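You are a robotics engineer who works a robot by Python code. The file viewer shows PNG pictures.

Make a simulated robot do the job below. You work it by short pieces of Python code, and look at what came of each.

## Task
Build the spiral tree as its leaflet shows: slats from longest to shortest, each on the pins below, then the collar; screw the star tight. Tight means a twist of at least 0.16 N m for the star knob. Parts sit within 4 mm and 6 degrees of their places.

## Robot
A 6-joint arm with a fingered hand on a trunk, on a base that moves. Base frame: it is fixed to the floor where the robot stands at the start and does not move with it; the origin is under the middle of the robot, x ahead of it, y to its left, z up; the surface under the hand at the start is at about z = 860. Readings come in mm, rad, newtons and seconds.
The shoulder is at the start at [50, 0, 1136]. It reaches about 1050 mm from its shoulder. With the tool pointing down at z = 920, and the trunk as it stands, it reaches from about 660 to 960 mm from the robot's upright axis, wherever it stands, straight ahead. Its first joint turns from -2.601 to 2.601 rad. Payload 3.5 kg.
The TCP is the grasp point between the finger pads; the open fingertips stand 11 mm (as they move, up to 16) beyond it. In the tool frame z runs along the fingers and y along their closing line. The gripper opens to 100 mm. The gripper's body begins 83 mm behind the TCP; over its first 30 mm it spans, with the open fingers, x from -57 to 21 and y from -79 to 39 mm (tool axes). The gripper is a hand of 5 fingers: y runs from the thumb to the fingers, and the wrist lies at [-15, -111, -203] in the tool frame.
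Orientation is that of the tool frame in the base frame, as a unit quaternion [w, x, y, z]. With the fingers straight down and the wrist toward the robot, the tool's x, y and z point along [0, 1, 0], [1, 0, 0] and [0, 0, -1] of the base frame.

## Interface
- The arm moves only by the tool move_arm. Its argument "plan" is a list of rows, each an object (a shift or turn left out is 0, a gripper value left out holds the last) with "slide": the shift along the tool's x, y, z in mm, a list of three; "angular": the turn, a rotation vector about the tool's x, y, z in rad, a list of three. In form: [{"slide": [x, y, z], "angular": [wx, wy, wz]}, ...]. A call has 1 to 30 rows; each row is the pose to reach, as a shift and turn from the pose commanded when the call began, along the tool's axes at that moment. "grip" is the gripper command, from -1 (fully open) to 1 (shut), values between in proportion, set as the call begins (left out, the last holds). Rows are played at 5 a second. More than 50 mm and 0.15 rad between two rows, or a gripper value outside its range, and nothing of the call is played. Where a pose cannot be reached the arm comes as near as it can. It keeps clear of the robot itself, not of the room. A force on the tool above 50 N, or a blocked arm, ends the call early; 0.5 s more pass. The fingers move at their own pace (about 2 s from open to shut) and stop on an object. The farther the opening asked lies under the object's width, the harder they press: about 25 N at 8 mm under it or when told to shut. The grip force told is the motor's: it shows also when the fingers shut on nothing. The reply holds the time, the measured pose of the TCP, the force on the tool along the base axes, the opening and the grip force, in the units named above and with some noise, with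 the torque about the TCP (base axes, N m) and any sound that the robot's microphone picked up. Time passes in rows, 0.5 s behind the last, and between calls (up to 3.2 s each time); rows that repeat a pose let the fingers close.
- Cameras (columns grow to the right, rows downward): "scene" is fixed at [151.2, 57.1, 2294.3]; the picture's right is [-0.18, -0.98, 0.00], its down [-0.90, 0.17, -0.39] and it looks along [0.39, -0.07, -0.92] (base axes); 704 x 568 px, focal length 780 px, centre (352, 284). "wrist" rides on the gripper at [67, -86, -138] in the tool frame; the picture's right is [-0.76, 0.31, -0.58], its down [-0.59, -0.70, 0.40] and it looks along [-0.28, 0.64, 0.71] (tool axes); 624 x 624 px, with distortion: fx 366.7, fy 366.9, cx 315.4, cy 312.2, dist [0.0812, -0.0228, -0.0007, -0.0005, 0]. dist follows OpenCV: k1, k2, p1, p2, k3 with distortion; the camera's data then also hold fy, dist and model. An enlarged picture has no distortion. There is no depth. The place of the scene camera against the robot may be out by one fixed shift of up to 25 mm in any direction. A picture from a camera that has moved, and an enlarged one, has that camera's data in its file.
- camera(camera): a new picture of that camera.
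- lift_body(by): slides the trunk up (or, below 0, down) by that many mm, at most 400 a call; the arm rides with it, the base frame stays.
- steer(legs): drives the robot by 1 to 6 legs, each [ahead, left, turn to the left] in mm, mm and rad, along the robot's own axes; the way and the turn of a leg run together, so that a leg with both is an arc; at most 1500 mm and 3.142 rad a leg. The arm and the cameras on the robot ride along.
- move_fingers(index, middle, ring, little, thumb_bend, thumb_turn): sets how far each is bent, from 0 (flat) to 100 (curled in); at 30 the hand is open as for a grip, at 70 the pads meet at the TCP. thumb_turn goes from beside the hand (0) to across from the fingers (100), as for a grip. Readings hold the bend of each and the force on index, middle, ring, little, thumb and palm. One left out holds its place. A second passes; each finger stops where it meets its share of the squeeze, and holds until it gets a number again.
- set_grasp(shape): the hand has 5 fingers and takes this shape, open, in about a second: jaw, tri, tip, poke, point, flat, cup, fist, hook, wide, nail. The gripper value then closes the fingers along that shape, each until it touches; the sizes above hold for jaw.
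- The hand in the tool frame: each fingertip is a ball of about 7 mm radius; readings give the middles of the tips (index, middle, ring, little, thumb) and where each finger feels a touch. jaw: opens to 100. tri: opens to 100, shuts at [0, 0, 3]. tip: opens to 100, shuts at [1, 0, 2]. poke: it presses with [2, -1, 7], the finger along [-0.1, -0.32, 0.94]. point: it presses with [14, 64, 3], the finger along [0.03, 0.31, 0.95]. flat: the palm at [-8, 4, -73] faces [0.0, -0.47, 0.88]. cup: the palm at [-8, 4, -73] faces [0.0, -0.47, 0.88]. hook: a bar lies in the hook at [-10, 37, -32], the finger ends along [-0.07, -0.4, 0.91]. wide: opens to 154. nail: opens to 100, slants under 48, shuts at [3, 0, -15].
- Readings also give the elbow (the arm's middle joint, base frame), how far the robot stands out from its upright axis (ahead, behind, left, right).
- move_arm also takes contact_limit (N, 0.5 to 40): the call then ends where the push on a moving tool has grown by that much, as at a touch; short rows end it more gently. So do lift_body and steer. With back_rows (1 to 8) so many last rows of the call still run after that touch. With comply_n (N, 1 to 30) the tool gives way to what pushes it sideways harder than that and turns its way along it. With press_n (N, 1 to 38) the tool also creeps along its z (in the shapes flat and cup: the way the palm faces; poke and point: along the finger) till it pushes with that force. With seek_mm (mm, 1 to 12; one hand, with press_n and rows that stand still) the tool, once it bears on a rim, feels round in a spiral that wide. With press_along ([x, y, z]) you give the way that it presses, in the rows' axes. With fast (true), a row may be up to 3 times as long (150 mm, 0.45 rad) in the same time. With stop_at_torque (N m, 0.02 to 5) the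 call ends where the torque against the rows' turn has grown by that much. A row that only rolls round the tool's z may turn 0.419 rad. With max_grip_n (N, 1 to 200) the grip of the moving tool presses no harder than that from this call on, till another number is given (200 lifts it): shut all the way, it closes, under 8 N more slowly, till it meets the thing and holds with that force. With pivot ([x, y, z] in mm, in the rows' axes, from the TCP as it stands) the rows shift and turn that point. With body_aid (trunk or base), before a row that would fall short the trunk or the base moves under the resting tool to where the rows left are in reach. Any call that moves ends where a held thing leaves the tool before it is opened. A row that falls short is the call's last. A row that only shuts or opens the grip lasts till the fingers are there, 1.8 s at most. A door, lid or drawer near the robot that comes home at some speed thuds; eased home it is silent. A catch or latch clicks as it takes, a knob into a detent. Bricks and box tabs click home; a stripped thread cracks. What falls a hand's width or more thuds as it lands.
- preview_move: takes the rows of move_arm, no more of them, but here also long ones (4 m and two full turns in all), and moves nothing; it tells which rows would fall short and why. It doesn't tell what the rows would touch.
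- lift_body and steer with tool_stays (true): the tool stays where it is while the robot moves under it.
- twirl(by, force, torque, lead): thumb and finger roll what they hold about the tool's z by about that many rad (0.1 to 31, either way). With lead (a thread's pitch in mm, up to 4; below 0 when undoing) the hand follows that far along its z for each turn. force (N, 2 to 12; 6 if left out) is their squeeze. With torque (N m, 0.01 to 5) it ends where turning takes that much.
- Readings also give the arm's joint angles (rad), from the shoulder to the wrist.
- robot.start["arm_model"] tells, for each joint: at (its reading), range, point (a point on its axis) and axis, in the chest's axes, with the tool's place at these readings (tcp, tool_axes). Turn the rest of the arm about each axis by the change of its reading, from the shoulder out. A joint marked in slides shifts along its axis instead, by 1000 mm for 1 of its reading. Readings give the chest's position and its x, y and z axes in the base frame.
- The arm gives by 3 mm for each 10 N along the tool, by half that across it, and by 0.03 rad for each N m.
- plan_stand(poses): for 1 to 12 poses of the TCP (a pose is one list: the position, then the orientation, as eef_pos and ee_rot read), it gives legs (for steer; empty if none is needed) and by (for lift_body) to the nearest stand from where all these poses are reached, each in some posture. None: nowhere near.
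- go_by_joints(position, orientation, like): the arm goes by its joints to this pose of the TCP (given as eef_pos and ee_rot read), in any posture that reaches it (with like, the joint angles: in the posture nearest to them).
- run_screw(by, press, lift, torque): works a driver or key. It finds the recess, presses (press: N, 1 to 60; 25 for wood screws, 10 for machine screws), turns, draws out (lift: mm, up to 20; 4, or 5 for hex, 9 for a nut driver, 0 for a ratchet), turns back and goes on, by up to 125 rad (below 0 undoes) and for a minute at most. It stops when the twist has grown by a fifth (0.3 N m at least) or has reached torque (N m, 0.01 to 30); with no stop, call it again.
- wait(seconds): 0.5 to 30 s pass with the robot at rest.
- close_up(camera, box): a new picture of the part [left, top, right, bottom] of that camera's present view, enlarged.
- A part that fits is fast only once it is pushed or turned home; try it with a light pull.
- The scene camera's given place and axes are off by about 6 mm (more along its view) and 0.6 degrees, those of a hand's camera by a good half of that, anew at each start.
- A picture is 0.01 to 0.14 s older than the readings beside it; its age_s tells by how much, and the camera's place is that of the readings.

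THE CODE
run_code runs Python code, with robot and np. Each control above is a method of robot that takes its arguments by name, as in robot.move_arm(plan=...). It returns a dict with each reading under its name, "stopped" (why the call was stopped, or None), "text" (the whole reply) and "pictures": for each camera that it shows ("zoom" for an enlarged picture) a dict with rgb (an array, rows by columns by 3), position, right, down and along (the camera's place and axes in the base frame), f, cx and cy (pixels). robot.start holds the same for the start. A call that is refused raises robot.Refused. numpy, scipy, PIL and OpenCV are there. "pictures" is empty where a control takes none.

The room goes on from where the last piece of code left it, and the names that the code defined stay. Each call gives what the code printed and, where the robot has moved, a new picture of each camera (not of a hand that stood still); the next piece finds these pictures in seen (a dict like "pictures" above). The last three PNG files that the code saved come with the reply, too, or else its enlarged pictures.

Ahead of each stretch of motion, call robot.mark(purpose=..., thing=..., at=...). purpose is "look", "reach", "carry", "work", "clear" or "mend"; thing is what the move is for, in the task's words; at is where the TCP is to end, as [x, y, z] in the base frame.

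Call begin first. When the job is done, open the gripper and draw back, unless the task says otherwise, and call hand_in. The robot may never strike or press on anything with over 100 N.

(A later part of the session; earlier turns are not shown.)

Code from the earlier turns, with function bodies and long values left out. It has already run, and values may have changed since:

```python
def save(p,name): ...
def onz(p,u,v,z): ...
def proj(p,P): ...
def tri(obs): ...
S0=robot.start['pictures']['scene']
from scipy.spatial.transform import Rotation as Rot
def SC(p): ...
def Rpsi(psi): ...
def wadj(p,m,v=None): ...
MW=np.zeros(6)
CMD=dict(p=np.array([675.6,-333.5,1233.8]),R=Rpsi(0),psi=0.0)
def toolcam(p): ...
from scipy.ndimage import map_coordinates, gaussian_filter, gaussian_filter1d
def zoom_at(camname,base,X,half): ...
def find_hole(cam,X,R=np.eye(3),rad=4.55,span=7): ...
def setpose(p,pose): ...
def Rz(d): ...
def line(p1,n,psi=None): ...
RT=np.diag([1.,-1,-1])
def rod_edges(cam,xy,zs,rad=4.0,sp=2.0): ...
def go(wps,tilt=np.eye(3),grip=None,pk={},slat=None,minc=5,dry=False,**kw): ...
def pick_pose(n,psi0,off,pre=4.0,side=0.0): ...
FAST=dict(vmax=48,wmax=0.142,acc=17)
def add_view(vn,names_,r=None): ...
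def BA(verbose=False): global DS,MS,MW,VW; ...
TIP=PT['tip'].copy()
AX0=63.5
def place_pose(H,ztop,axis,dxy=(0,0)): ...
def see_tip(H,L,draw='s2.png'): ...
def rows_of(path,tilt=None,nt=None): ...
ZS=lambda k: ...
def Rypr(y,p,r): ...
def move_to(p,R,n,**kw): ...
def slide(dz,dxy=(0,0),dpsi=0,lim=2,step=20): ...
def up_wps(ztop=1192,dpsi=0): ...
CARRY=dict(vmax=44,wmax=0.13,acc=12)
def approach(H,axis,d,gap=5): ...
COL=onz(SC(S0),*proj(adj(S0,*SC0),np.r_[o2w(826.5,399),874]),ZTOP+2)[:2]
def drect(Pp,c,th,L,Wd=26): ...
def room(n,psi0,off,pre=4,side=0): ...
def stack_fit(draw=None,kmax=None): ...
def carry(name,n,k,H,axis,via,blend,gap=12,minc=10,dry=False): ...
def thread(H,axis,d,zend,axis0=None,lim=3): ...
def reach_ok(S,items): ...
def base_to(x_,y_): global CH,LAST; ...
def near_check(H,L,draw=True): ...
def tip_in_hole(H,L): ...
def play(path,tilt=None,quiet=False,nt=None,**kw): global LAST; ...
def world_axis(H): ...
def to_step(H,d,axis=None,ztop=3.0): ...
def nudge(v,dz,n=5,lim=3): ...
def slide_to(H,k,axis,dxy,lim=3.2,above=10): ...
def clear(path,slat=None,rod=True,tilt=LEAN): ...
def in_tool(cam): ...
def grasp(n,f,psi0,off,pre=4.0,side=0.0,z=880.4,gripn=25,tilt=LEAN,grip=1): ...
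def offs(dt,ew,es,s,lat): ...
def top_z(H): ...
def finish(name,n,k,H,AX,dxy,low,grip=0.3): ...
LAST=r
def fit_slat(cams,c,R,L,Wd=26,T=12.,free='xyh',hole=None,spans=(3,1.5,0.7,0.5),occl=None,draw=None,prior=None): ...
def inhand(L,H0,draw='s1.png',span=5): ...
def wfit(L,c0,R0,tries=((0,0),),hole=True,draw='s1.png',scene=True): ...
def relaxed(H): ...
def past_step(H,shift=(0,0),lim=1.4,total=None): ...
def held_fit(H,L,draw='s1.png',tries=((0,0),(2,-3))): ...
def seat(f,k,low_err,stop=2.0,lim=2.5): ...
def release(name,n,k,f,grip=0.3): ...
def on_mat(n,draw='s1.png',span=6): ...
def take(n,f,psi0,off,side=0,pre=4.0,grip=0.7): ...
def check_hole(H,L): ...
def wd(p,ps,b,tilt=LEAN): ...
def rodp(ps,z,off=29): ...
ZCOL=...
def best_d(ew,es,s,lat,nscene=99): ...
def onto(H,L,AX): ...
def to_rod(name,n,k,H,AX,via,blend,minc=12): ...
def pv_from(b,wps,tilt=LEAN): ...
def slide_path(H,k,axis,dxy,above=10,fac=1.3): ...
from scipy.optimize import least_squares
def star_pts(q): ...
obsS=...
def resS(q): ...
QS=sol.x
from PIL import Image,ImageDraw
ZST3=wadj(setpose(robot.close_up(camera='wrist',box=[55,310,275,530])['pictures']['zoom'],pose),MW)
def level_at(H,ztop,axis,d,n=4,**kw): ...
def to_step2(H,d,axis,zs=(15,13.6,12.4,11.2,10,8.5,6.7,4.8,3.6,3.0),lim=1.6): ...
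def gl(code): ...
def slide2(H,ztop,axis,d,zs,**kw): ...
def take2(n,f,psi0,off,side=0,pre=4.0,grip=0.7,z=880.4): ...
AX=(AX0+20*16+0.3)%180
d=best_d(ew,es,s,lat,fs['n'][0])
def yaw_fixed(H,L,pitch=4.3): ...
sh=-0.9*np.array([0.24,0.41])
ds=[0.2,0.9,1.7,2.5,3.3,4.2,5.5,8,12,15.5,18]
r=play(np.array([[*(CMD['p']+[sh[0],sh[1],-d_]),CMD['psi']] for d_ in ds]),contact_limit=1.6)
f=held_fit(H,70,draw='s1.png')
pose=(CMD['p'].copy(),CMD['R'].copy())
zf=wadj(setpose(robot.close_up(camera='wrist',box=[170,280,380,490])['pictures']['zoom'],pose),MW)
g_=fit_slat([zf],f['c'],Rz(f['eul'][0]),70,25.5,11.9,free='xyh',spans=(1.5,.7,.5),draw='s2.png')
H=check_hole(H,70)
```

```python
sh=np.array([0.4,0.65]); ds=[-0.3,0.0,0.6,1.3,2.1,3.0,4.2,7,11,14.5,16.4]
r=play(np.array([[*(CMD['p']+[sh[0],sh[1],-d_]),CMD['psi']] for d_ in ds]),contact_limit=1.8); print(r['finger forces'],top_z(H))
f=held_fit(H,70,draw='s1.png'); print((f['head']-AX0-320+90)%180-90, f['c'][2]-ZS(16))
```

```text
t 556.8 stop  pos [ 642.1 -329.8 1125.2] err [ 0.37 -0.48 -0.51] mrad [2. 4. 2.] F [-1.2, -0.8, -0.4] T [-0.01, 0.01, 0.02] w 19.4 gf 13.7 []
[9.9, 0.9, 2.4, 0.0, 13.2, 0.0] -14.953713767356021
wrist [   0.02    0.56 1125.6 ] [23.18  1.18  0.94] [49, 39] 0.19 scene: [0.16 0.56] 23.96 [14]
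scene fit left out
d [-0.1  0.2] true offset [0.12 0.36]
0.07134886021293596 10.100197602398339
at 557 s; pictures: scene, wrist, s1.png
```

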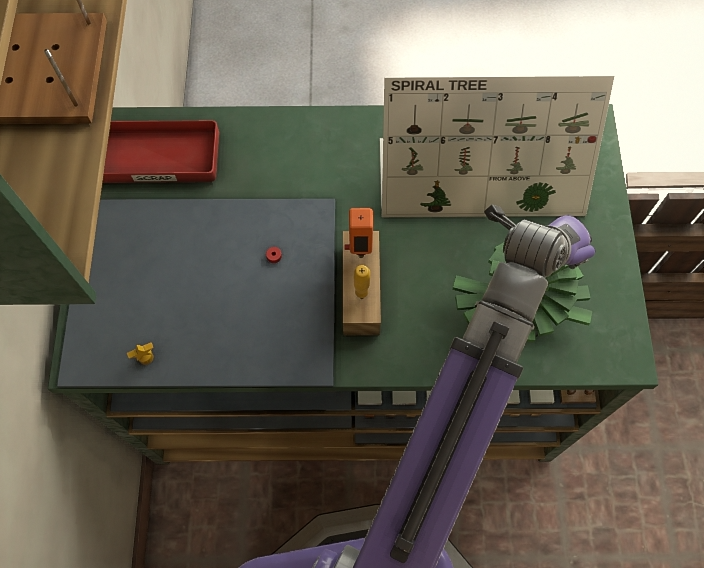

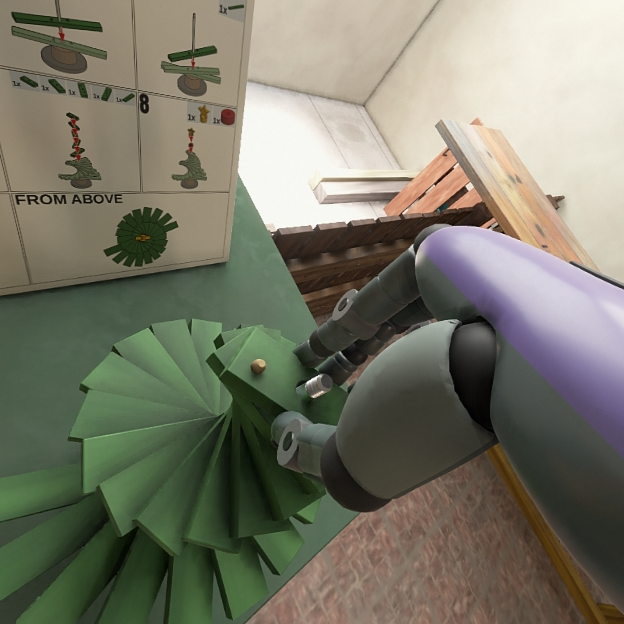

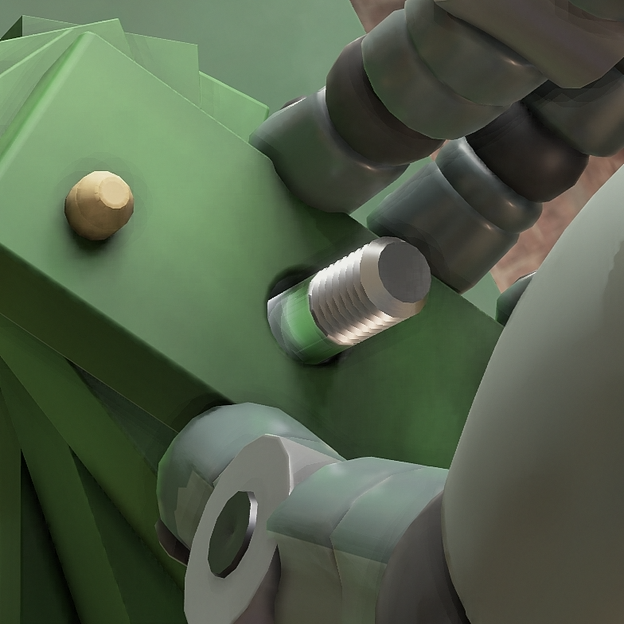

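```python
f['off']=np.array([0.,0.1])
r=seat(f,16,0.5,lim=2.2); print(r['finger forces'])
f=held_fit(H,70,draw=None,tries=((0,0),(2,-2))); print(f['c'][2]-ZS(16), (f['head']-AX0-320+90)%180-90)
assert f['c'][2]-ZS(16)<3.8
f2=release('seventeenth slat','Q',16,f,0.15); save(f2['zf'],'s1.png')
```

```text
heading error 0.1, lower 0.5
t 558.4 stop  pos [ 641.6 -329.6 1117.4] err [-0.13 -0.2  -0.21] mrad [2. 4. 3.] F [0.1, 0.2, 0.7] T [0.01, -0.01, -0.02] w 18.9 gf 12.1 []
[8.7, 0.4, 2.4, 0.0, 11.8, 0.0]
wrist [   0.01    0.66 1116.68] [23.86  1.46 -0.55] [44, 38] 0.18 scene: [0.11 1.25] 24.2 [14]
scene fit left out
d [-0.1  0.2] true offset [0.11 0.46]
1.1755163932446067 0.5332141472615035
t 560.9 stop  pos [ 640.6 -328.7 1119.2] err [-1.13  0.7  -0.21] mrad [2. 4. 3.] F [-0.8, 1.7, 0.4] T [-0.01, -0.01, -0.01] w 39.2 gf 0.0 []
wrist [   0.37    0.57 1115.18] [25.42  0.03  0.08] [66, 62] 0.19 scene: [-0.42  1.22] 24.79 [17]
seat error z -0.3 heading 1.9
at 561 s; pictures: scene, wrist, s1.png
```

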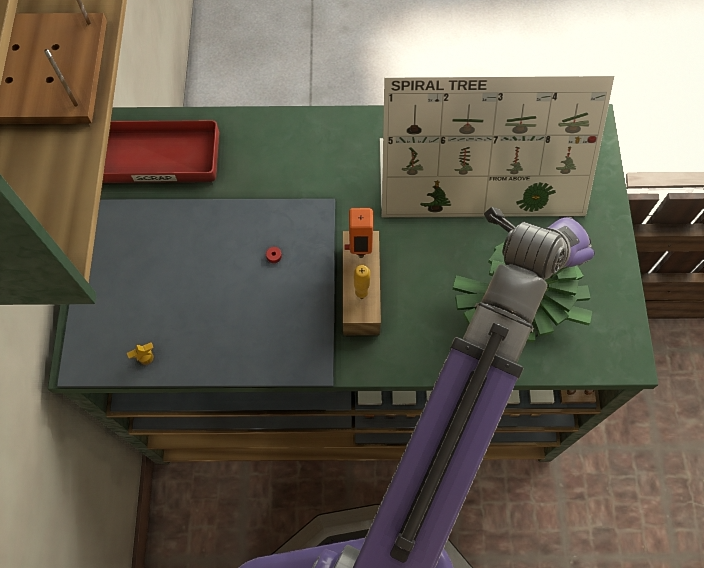

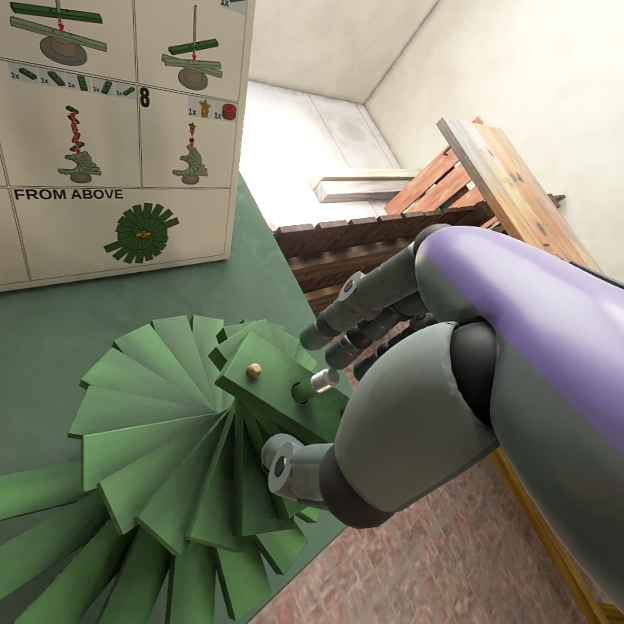

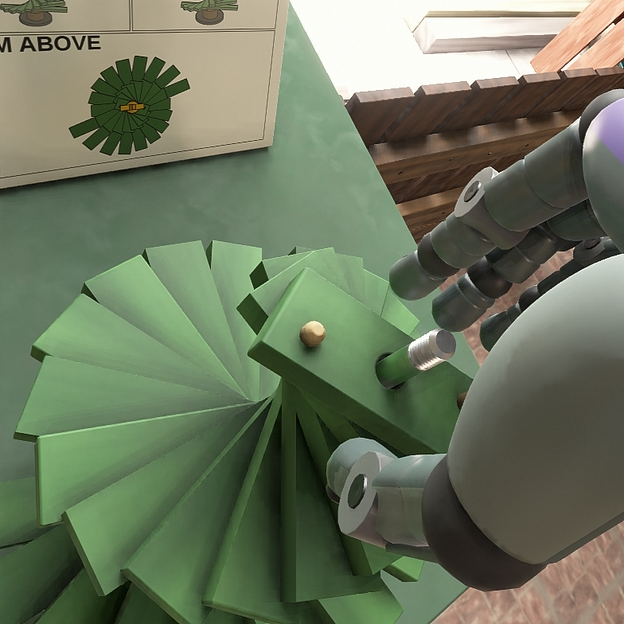

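```python
def redness(rgb):
    a_=rgb.astype(float); return (a_[...,0]-a_[...,1])/(a_.sum(-1)+30)
def fit_ring(cam,X,R,rad,chan,sp=(1.5,0.7,0.4),arc=None,free_r=True,sign=None):
    """edge points of a circle on the plane through X; returns centre, radius, points"""
    c=np.zeros(2); rr=rad; A=np.linspace(0,2*np.pi,120,endpoint=False) if arc is None else arc
    for s_ in sp:
        t=np.arange(-s_,s_,0.025)+rr; q=c+t[None,:,None]*np.stack([np.cos(A),np.sin(A)],1)[:,None,:]
        uv=proj(cam,(X+q[...,:1]*R[:,0]+q[...,1:]*R[:,1]).reshape(-1,3)).reshape(q.shape)
        pr=np.stack([map_coordinates(ch,[uv[...,1],uv[...,0]],order=1,mode='nearest') for ch in chan],-1)
        gr=np.linalg.norm(gaussian_filter1d(pr,3,axis=1,order=1,mode='nearest'),axis=-1); k=np.argmax(gr,1); pts=q[np.arange(len(A)),k]
        s=least_squares(lambda x:np.r_[np.linalg.norm(pts-x[:2],axis=1)-x[2],0 if free_r else (x[2]-rad)*30],np.r_[c,rr],loss='cauchy',f_scale=0.1); c,rr=s.x[:2],s.x[2]
    return X+c[0]*R[:,0]+c[1]*R[:,1],rr,float(np.median(np.abs(s.fun)))
def chans(cam): a_=np.sqrt(cam['rgb'].astype(float)); return [a_[...,i] for i in range(3)]
def draw_circles(cam,items,name):
    im_=Image.fromarray(cam['rgb']); dd=ImageDraw.Draw(im_)
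    for X_,R_,r_,col_ in items:
        A=np.linspace(0,2*np.pi,48,endpoint=False)
        for u_,v_ in proj(cam,X_+r_*np.cos(A)[:,None]*R_[:,0]+r_*np.sin(A)[:,None]*R_[:,1]): dd.ellipse([u_-1,v_-1,u_+1,v_+1],fill=col_)
    im_.save(name)
zc=SC(zoom_at('scene',SC(S0),[*COL,880],25))
I3=np.eye(3)
for zt in (883.2,885.2,887.2):
    Xs=onz(zc,*find_hole(zc,np.r_[COL,zt],rad=4.6,span=3)[0],zt); Xw=onz(ZCOL,335,285,zt)
    a1=fit_ring(zc,Xs,I3,15,chans(zc)); a2=fit_ring(ZCOL,Xw,I3,15,chans(ZCOL)); print(zt,a1,a2)
Xc,res_=tri([(zc,*proj(zc,a1[0])),(ZCOL,*proj(ZCOL,a2[0]))]); print(Xc,res_)
a2=fit_ring(ZCOL,onz(ZCOL,335,285,Xc[2]),I3,15,chans(ZCOL)); a3=fit_ring(ZCOL,a2[0],I3,4.6,chans(ZCOL),sp=(0.8,0.5)); print(a2,a3)
draw_circles(ZCOL,[(a2[0],I3,a2[1],'cyan'),(a3[0],I3,a3[1],'cyan'),(np.r_[a2[0][:2],869.2],I3,a2[1],'yellow')],'s1.png')
draw_circles(zc,[(Xc,I3,a2[1],'cyan'),(np.r_[Xc[:2],869.2],I3,a2[1],'yellow')],'s2.png')
```

```text
883.2 (array([835.95, 121.74, 883.2 ]), np.float64(14.918525786098723), 0.046141953644776024) (array([835.02, 121.37, 883.2 ]), np.float64(14.84849523557375), 0.05138327979535795)
885.2 (array([834.98, 121.67, 885.2 ]), np.float64(14.897050945083164), 0.04570969257195223) (array([831.24, 121.97, 885.2 ]), np.float64(14.677464837064123), 0.05745796968452588)
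887.2 (array([834.02, 121.61, 887.2 ]), np.float64(14.87566526496708), 0.04631215974603187) (array([827.47, 122.56, 887.2 ]), np.float64(14.50662197218939), 0.056280220272542536)
[836.15 121.48 882.67] [np.float64(0.27952384458268104), np.float64(0.27952384458273294)]
(array([836.01, 121.22, 882.67]), np.float64(14.893192631117511), 0.05492953825671698) (array([836.05, 121.24, 882.67]), np.float64(4.49327828698848), 0.045313839489008245)
at 561 s; pictures: s1.png, s2.png
```

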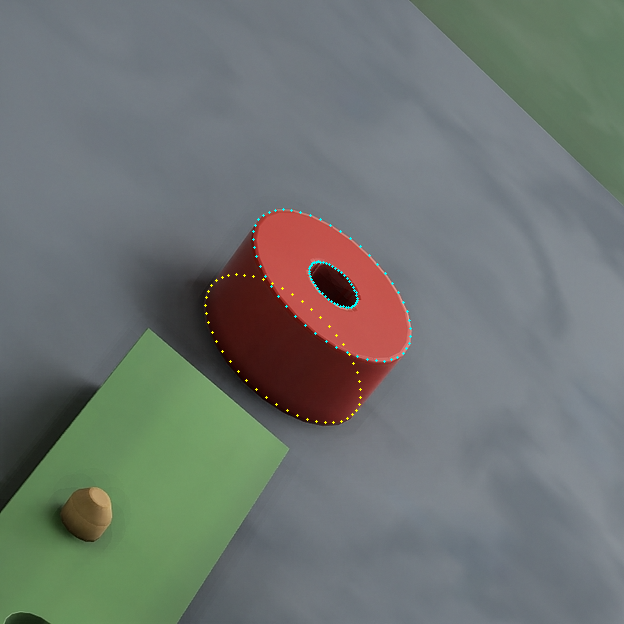

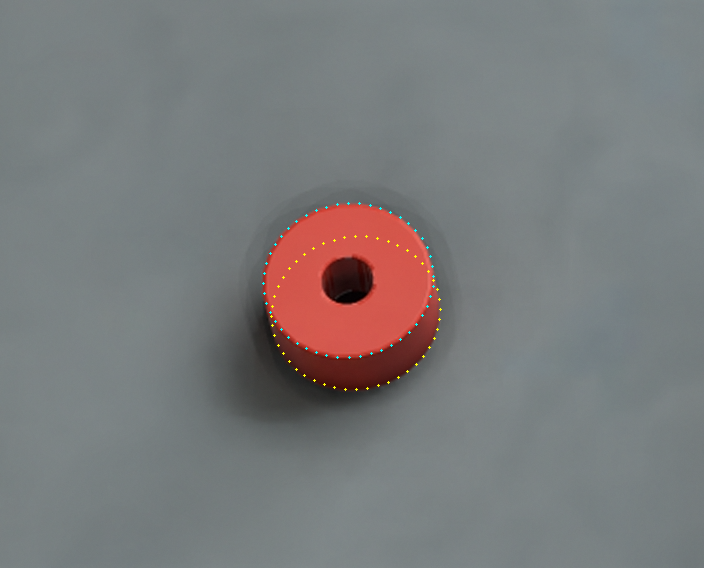

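```python
COL=np.array([836.1,121.5]); ZC=883.1
ps=-48; g=COL+2*Rpsi(ps)[:2,0]
c=CMD['p'].copy()
wps=[(c[0],c[1],c[2]+28,CMD['psi']),(c[0]+5,c[1]+10,1178,CMD['psi']),(770,20,1175,-54),(g[0],g[1],1020,ps),(*g,918,ps)]
robot.mark(purpose='reach',thing='collar',at=[float(g[0]),float(g[1]),881.5])
r=go(wps,tilt=np.eye(3),pk=dict(blend=[15,30,70,60],**FAST),minc=8)
def wzoom(X,half):
    pose=(CMD['p'].copy(),CMD['R'].copy()); w=robot.camera(camera='wrist')['pictures']['wrist']; cb=wadj(setpose(dict(w),pose),MW)
    return wadj(setpose(zoom_at('wrist',cb,X,half),pose),MW)
zh=wzoom(np.r_[COL,ZC],52)
uv,rr,Xh,e=find_hole(zh,np.r_[COL,ZC],rad=4.5,span=5); a2=fit_ring(zh,Xh,I3,14.9,chans(zh),sp=(0.8,0.4)); print(Xh,rr,e,a2,LAST['fingertips'])
draw_circles(zh,[(a2[0],I3,a2[1],'cyan'),(Xh,I3,rr,'cyan'),(np.r_[a2[0][:2],869.2],I3,a2[1],'yellow')],'s1.png')
```

```text
18 rows; clearance {'orange': (35, 11, 3), 'rod': (11, 0, 4)}
t 565.6 stop  pos [838.3 123.1 917. ] err [ 0.71  0.26 -1.  ] mrad [ 0.  4. -1.] F [0.2, 0.2, -0.7] T [0.0, 0.01, -0.01] w 39.2 gf 0.0 []
[835.22 121.13 883.1 ] 4.580979470674419 0.021824516543356598 (array([835.02, 120.92, 883.1 ]), np.float64(14.61362195419162), 0.09364791266662387) [[6.5, 28.1, 4.0], [-11.5, 28.0, 4.6], [-26.9, 28.9, 0.9], [-43.2, 30.2, -11.8], [-0.7, -30.1, 3.1]]
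at 566 s; pictures: scene, wrist, s1.png
```

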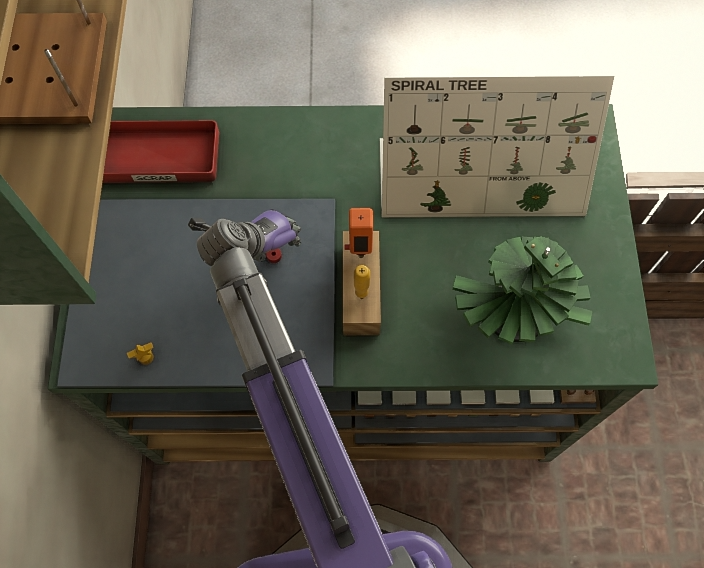

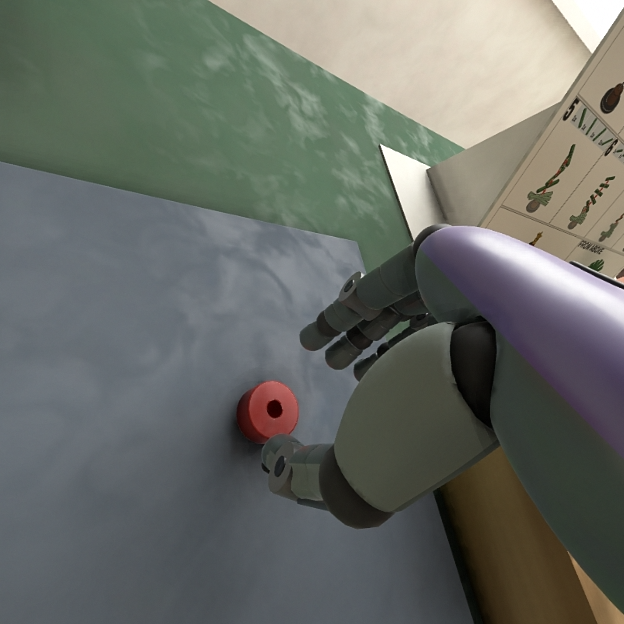

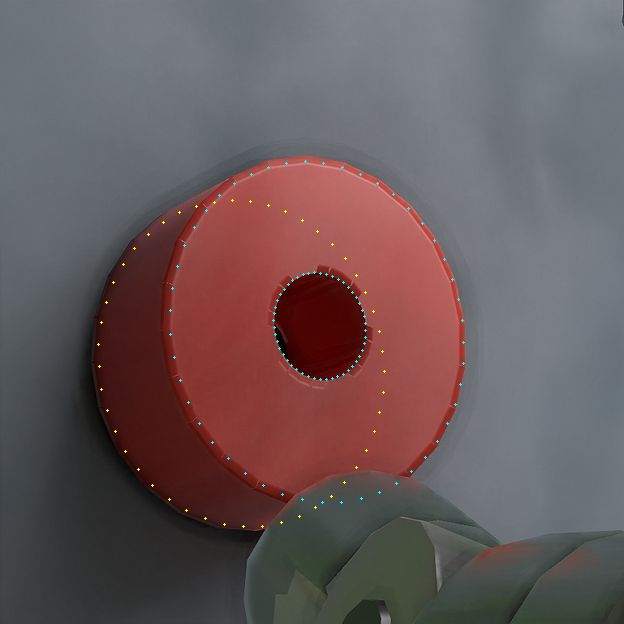

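```python
g=Xh[:2]+2*Rpsi(ps)[:2,0]+0.8*Rpsi(ps)[:2,1]; z=881.4
path=np.array([[*(CMD['p'][:2]*0.3+g*0.7),913,ps]]+[[*g,zz,ps] for zz in (906,899,893,888,884.6,882.4,z)])
r=play(path,contact_limit=2.5); print(r['finger forces'])
assert CMD['p'][2]<884
r=play(line(CMD['p'],8),grip=0.72,max_grip_n=25); print(r['finger forces'],r['fingertips'])
def collar_inhand(c0,R0=None,draw='s1.png'):
    R0=RT if R0 is None else R0
    w=robot.camera(camera='wrist')['pictures']['wrist']; zh=toolcam(zoom_at('wrist',toolcam(w),c0,52))
    uv,rr,Xh,e=find_hole(zh,c0,R0,rad=4.6,span=4); a2=fit_ring(zh,Xh,R0,14.9,chans(zh),sp=(0.8,0.4))
    print('collar in hand',Xh,'r %.2f e %.2f'%(rr,e),'rim',a2)
    if draw: draw_circles(zh,[(Xh,R0,15,'cyan'),(Xh,R0,rr,'cyan'),(Xh-14*R0[:,2],R0,15,'yellow')],draw)
    return dict(c=Xh,R=R0,zh=zh,uv=uv,w=w)
Hc=collar_inhand(np.array([-2,-0.8,CMD['p'][2]-ZC]))
```

```text
t 567.8 stop  pos [838.9 122.6 881.7] err [1.66 0.73 0.3 ] mrad [ 0.  4. -1.] F [0.2, -0.2, 0.3] T [0.01, -0.01, 0.01] w 39.2 gf 0.2 []
[0.1, 0.0, 0.0, 0.0, 0.0, 0.0]
t 570.4 stop  pos [838.8 122.7 881.6] err [1.56 0.83 0.2 ] mrad [ 0.  4. -1.] F [0.1, 0.0, 0.1] T [-0.02, 0.02, 0.0] w 20.0 gf 17.7 []
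[14.8, 1.4, 0.0, 0.0, 16.2, 0.0] [[8.2, 17.2, 4.6], [-10.6, 16.1, 1.8], [-26.9, 12.3, 0.1], [-43.1, 12.4, -11.3], [-1.0, -19.1, 2.1]]
collar in hand [-1.43  1.11 -1.7 ] r 4.58 e 0.04 rim (array([-1.87,  1.09, -1.7 ]), np.float64(14.767803838650934), 0.08812716051235903)
at 570 s; pictures: scene, wrist, s1.png
```

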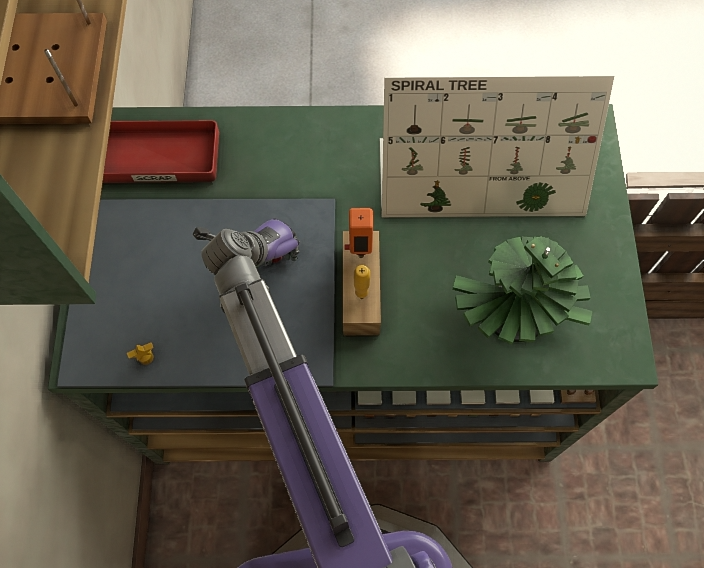

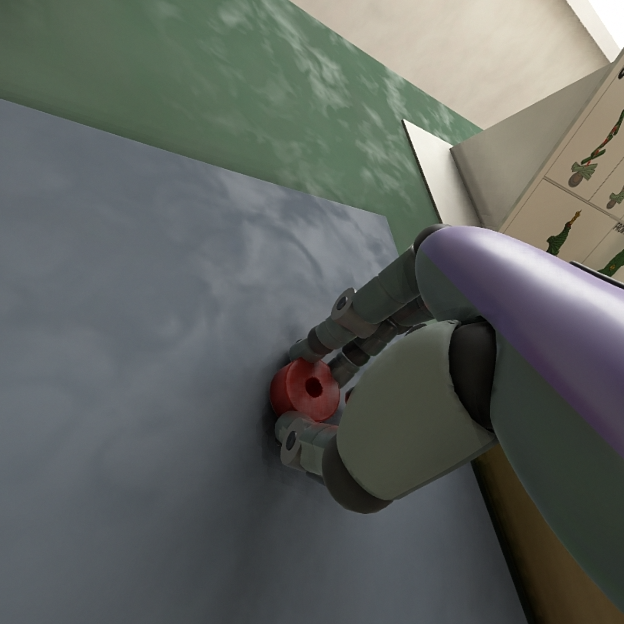

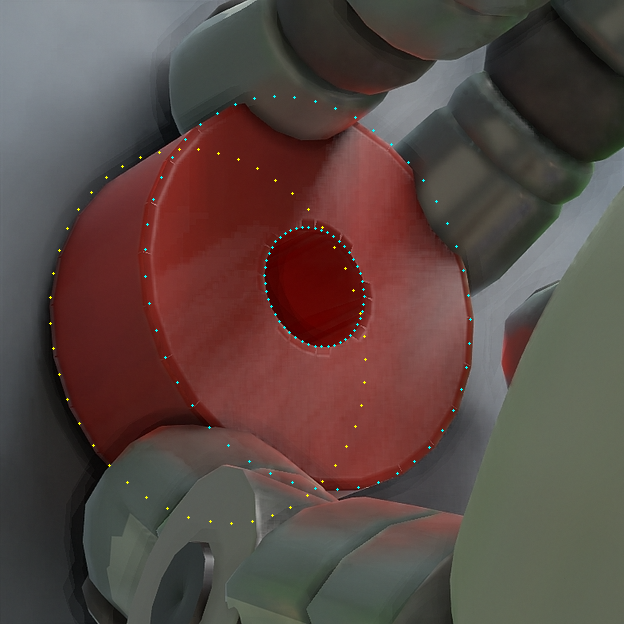

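```python
def cpose(Hc,ztop,d,psi):
    R=Rpsi(psi); return np.r_[np.r_[TIP[:2]+d,TIP[2]+ztop]-R@Hc['c'],psi]
c=CMD['p'].copy(); P1=cpose(Hc,21,np.array([-0.1,0.2]),ps)
robot.mark(purpose='carry',thing='collar',at=[float(P1[0]),float(P1[1]),1129.5])
wps=[(c[0],c[1],960,ps),(c[0]-20,c[1]-5,1130,ps),(740,-70,1205,ps),(P1[0],P1[1],P1[2]+42,ps),tuple(P1)]
r=go(wps,tilt=np.eye(3),pk=dict(blend=[30,70,60,34],**CARRY),minc=8); print(r['finger forces'])
Hc=collar_inhand(Hc['c'])
zt=wzoom(TIP-[0,0,20],52); save(zt,'s2.png')
e,s=rod_edges(zt,TIP[:2],np.arange(ZS(16)+3,TIP[2]-11,1.),sp=2.5); print(e,s)
```

```text
21 rows; clearance {'rod': (17, 20, 0)}
t 575.6 stop  pos [ 641.3 -326.6 1159.9] err [-0.25 -0.41  0.12] mrad [ 3.  3. -1.] F [-0.4, -0.4, 0.3] T [0.0, -0.01, -0.02] w 19.4 gf 17.2 []
[14.1, 1.1, 0.0, 0.0, 14.7, 0.0]
collar in hand [-1.13  0.15 -1.7 ] r 4.58 e 0.03 rim (array([-1.44,  0.19, -1.7 ]), np.float64(14.799348189119161), 0.08573970496154004)
[[1118.5     0.48    8.22   20.02]
 [1119.5     0.58    8.03   33.73]
 [1120.5     0.48    7.84   26.81]
 [1121.5     0.5     7.81   21.72]
 [1122.5    -1.     10.75   18.06]
 [1123.5    -1.02   10.72   11.93]
 [1124.5    -0.05   12.66   10.19]
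 [1125.5     0.09   12.56    4.03]
 [1126.5    -2.      7.25    2.93]
 [1127.5    -1.92    7.22    2.98]
 [1128.5    -1.89    7.22    3.06]] [1.   0.06 0.  ]
at 576 s; pictures: scene, wrist, s1.png, s2.png
```

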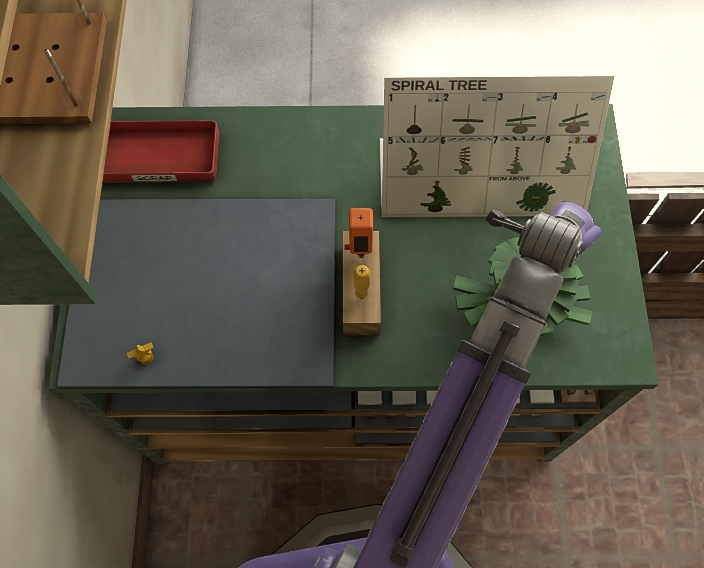

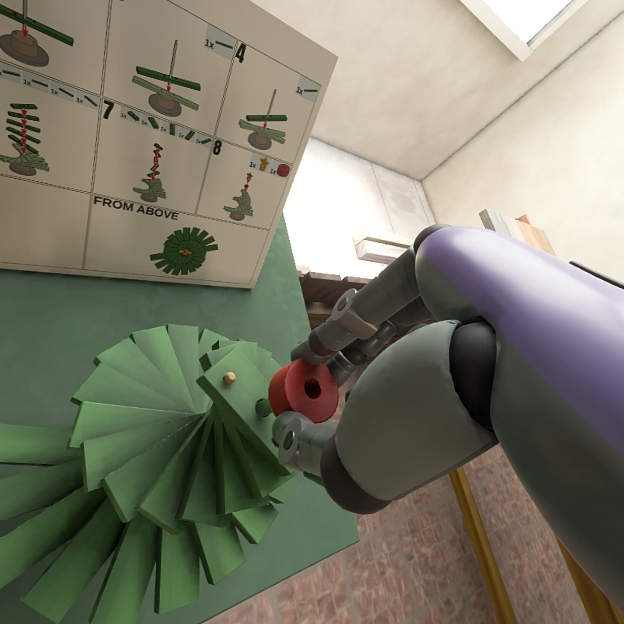

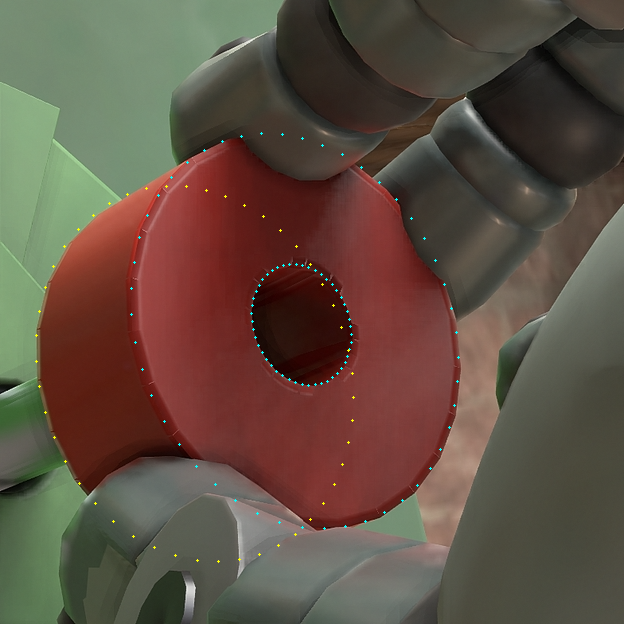

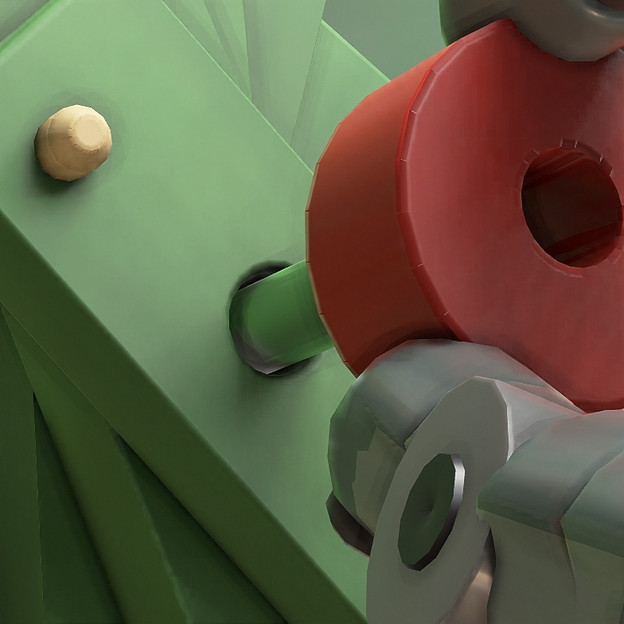

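```python
Hc['c']=np.array([-1.25,0.17,-1.7]); d=np.array([0.35,0.2])
path=np.array([cpose(Hc,z_,d,ps) for z_ in (20,18,16,14.5,13.2,11.8,10,8,6.2,4.8)])
r=play(path,contact_limit=1.6); print(r['finger forces'])
Hc=collar_inhand(Hc['c'])
zh=wadj(setpose(dict(Hc['zh']),(CMD['p'].copy(),CMD['R'].copy())),MW)
cw=CMD['p']+CMD['R']@Hc['c']; print(cw-TIP)
draw_circles(zh,[(TIP+[*d,0],I3,3,'cyan'),(cw,I3,4.6,'yellow')],'s2.png')
Image.open('s2.png').crop((200,200,420,420)).resize((660,660),Image.BICUBIC).save('s2.png')
```

```text
t 577.9 stop  pos [ 641.5 -327.5 1142.7] err [-1.   -0.49 -0.88] mrad [ 3.  3. -1.] F [0.9, 0.3, -0.9] T [0.0, 0.03, 0.01] w 19.4 gf 16.3 []
[14.0, 1.8, 0.1, 0.1, 15.0, 0.0]
collar in hand [-1.59  0.12 -1.7 ] r 4.50 e 0.07 rim (array([-1.74,  0.26, -1.7 ]), np.float64(14.885965035843727), 0.09333058623974111)
[0.06 0.01 4.8 ]
at 578 s; pictures: scene, wrist, s1.png, s2.png
```

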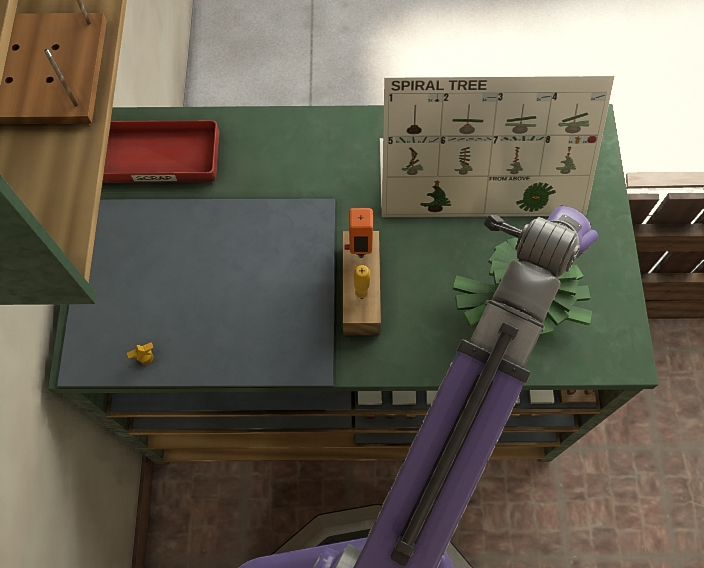

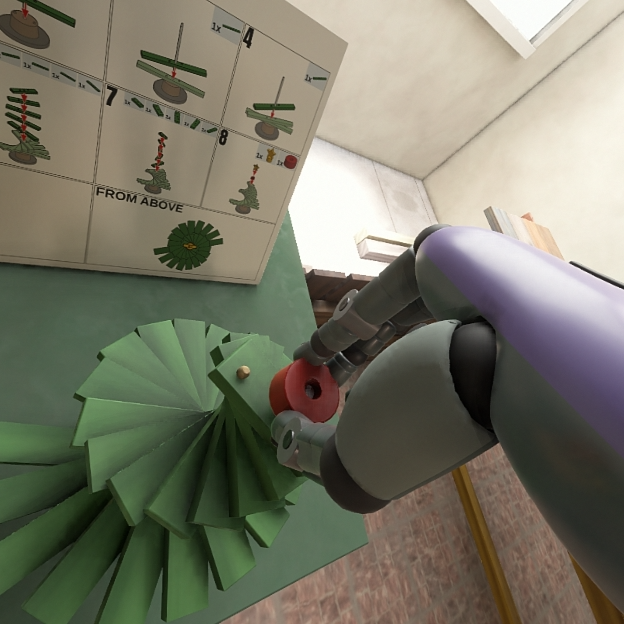

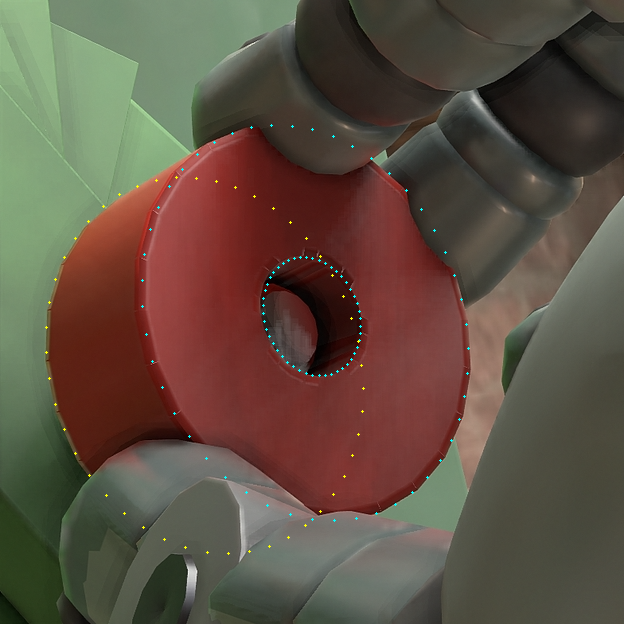

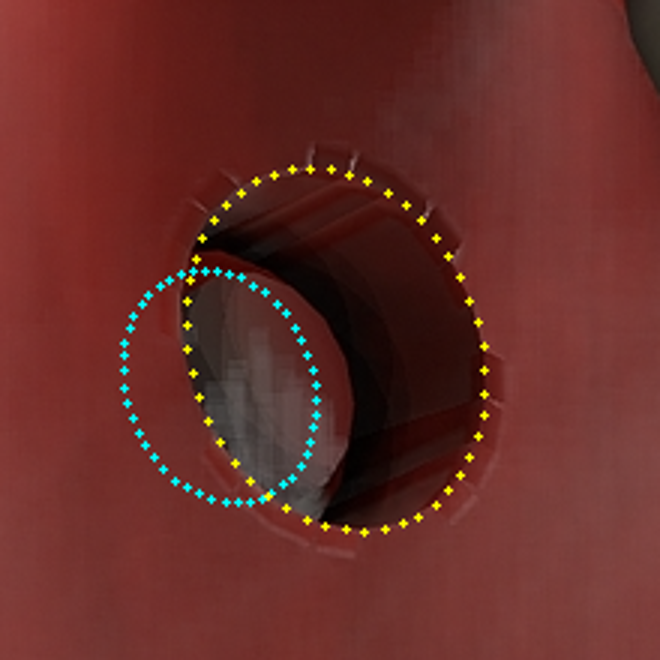

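```python
sh=np.array([0.05,-0.6]); ds=[0.05,0.3,0.9,1.6,2.4,3.3,4.6,7,10,12.5,14.0,14.6]
r=play(np.array([[*(CMD['p']+[sh[0],sh[1],-d_]),CMD['psi']] for d_ in ds]),contact_limit=1.8); print(r['finger forces'],top_z(Hc))
zt=wzoom(TIP-[0,0,10],60); cw=CMD['p']+CMD['R']@Hc['c']
draw_circles(zt,[(TIP+[0,0,0],I3,3,'cyan'),(cw,I3,15,'yellow'),(np.r_[cw[:2],ZS(16)],I3,15,'white')],'s1.png')
```

```text
t 580.6 stop  pos [ 642.2 -328.1 1129.7] err [-0.35 -0.49  0.72] mrad [ 3.  3. -1.] F [0.5, 0.5, 0.2] T [0.02, 0.04, -0.03] w 19.4 gf 16.8 []
[14.6, 1.7, 0.1, 0.1, 15.2, 0.1] -9.799999999999955
at 581 s; pictures: scene, wrist, s1.png
```

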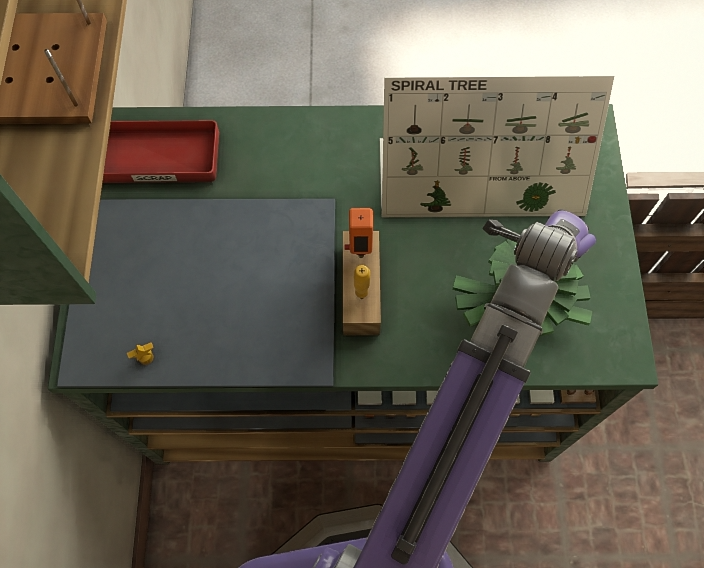

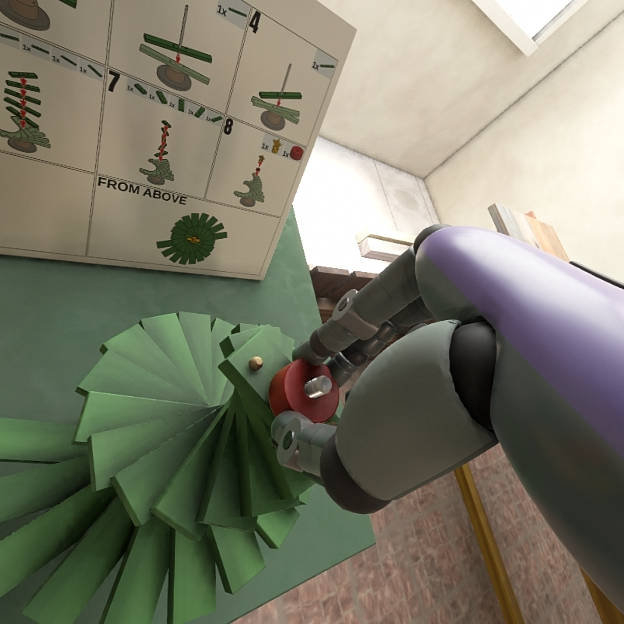

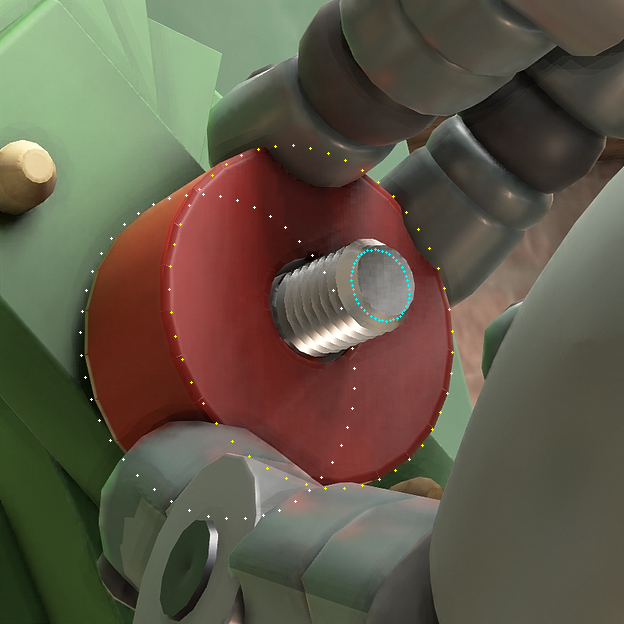

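```python
robot.mark(purpose='clear',thing='collar',at=[float(v) for v in CMD['p']+[0,0,45]])
r=play(np.array([[*(CMD['p']+[0,0,dz]),CMD['psi']] for dz in(0.0,0.1,0.4,0.9,1.5)]),grip=0.2); print(r['fingertips'])
zt=wzoom(TIP-[0,0,10],60)
a2=fit_ring(zt,np.r_[TIP[:2],1129.5],I3,14.9,chans(zt),sp=(1.2,0.6,0.4)); print(a2[0]-TIP,a2[1:])
draw_circles(zt,[(TIP+[0,0,0],I3,3,'cyan'),(a2[0],I3,15,'yellow'),(np.r_[a2[0][:2],ZS(16)],I3,15,'white')],'s1.png')
obsS2=obsS[:22]
def resS2(q):
    P_=star_pts(q); return np.concatenate([(proj(p,P_[k])-[u,v])*np.linalg.norm(P_[k]-p['position'])/p['f'] for p,k,u,v in obsS2])
print(least_squares(resS2,QS).x); save(ZST3,'s2.png')
```

```text
t 583.2 stop  pos [ 642.4 -327.2 1128.5] err [-0.15  0.41 -1.98] mrad [ 3.  3. -1.] F [-0.1, -0.3, 0.0] T [-0.03, 0.0, 0.02] w 40.0 gf 0.0 []
[[5.9, 27.1, 3.8], [-10.9, 26.8, 3.8], [-27.1, 28.0, 0.2], [-42.1, 28.9, -11.4], [-0.1, -28.3, 2.8]]
[ -0.51   0.37 -10.98] (np.float64(14.678449254181357), 0.0854687725595511)
[667.61 390.36 906.91 105.85  25.28  11.35  11.26]
at 583 s; pictures: scene, wrist, s1.png, s2.png
```

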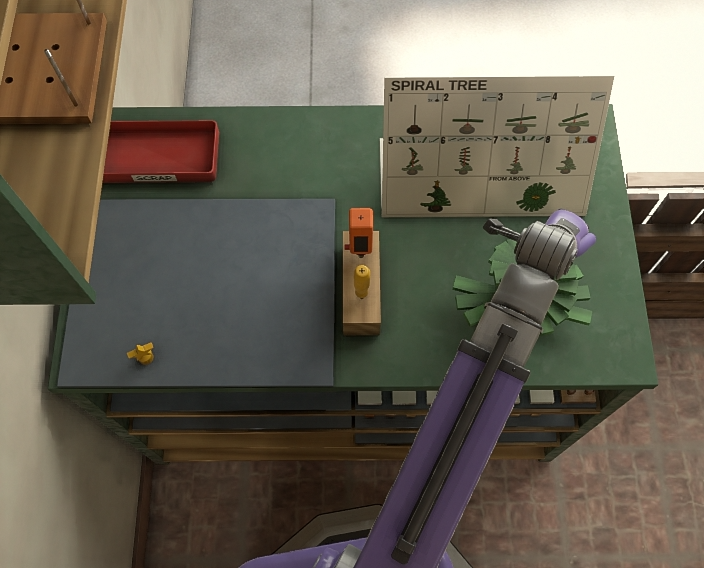

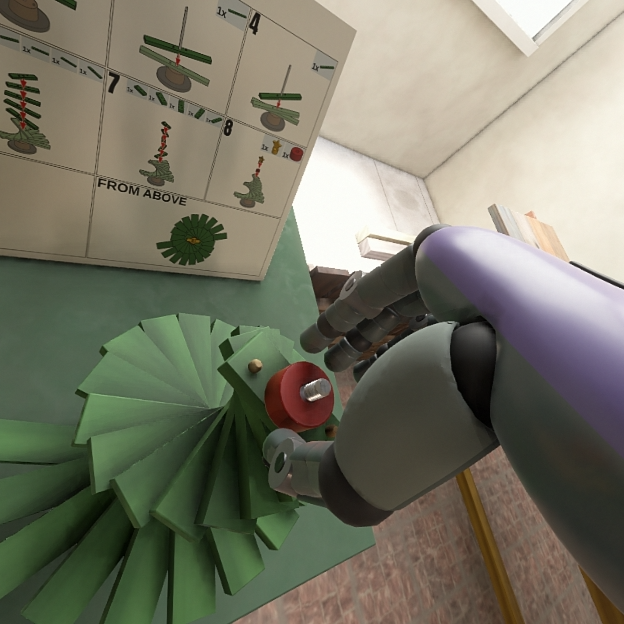

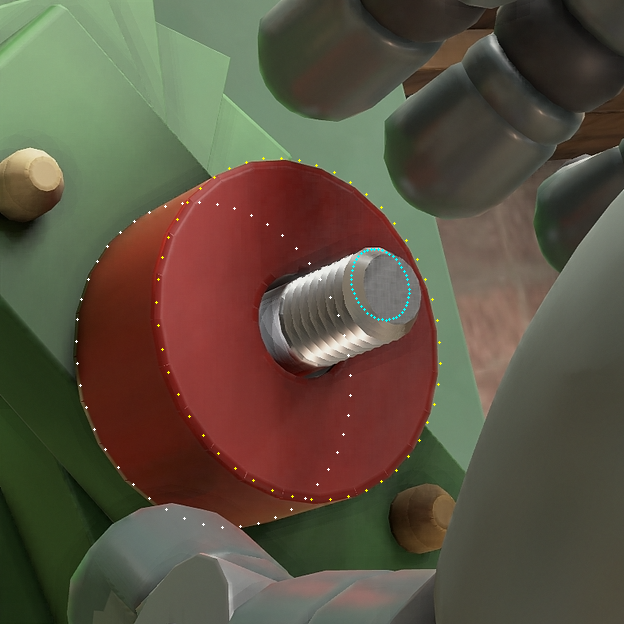

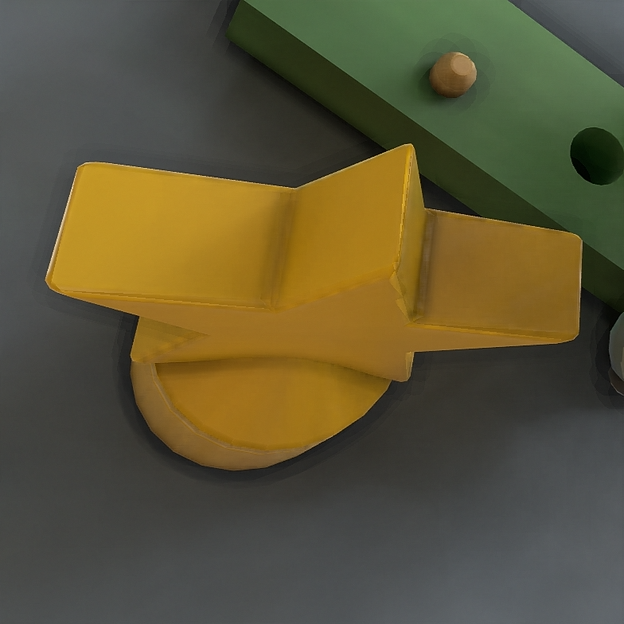

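```python
QS=np.array([667.6,390.4,907.2,105.9,25.3,11.3,11.3]); STAR=None
ps=15.9; g=QS[:2]+0.8*Rpsi(ps)[:2,1]; c=CMD['p'].copy()
wps=[(c[0],c[1],c[2]+24,CMD['psi']),(c[0]+8,c[1]+15,1178,CMD['psi']),(765,60,1172,-25),(g[0]+50,g[1]-35,1010,ps-5),(g[0]+4,g[1]-2,980,ps),(*g,948,ps)]
robot.mark(purpose='reach',thing='star',at=[float(g[0]),float(g[1]),910.5])
r=go(wps,tilt=np.eye(3),pk=dict(blend=[12,25,100,60,20],**FAST),minc=8)
zs1=wzoom(QS[:3],75)
def draw_star(cam,q,name,Rm=None):
    im_=Image.fromarray(cam['rgb']); dd=ImageDraw.Draw(im_)
    for X_ in star_pts(q).values():
        u_,v_=proj(cam,X_); dd.ellipse([u_-2,v_-2,u_+2,v_+2],fill='red')
    for z_,col_ in ((-38,'blue'),(-24,'cyan')):
        for a_ in np.radians(np.arange(0,360,10)):
            u_,v_=proj(cam,[q[0]+14*np.cos(a_),q[1]+14*np.sin(a_),q[2]+z_]); dd.ellipse([u_-1,v_-1,u_+1,v_+1],fill=col_)
    im_.save(name)
draw_star(zs1,QS,'s1.png')
```

```text
21 rows; clearance {'cab': (50, 16, 19), 'rod': (12, 0, 4)}
t 588.6 stop  pos [668.1 391.2 947.6] err [-0.27  0.58 -0.4 ] mrad [-1. -2. -1.] F [0.1, -0.4, 0.4] T [0.04, 0.02, -0.03] w 40.0 gf 0.2 []
at 589 s; pictures: scene, wrist, s1.png
```

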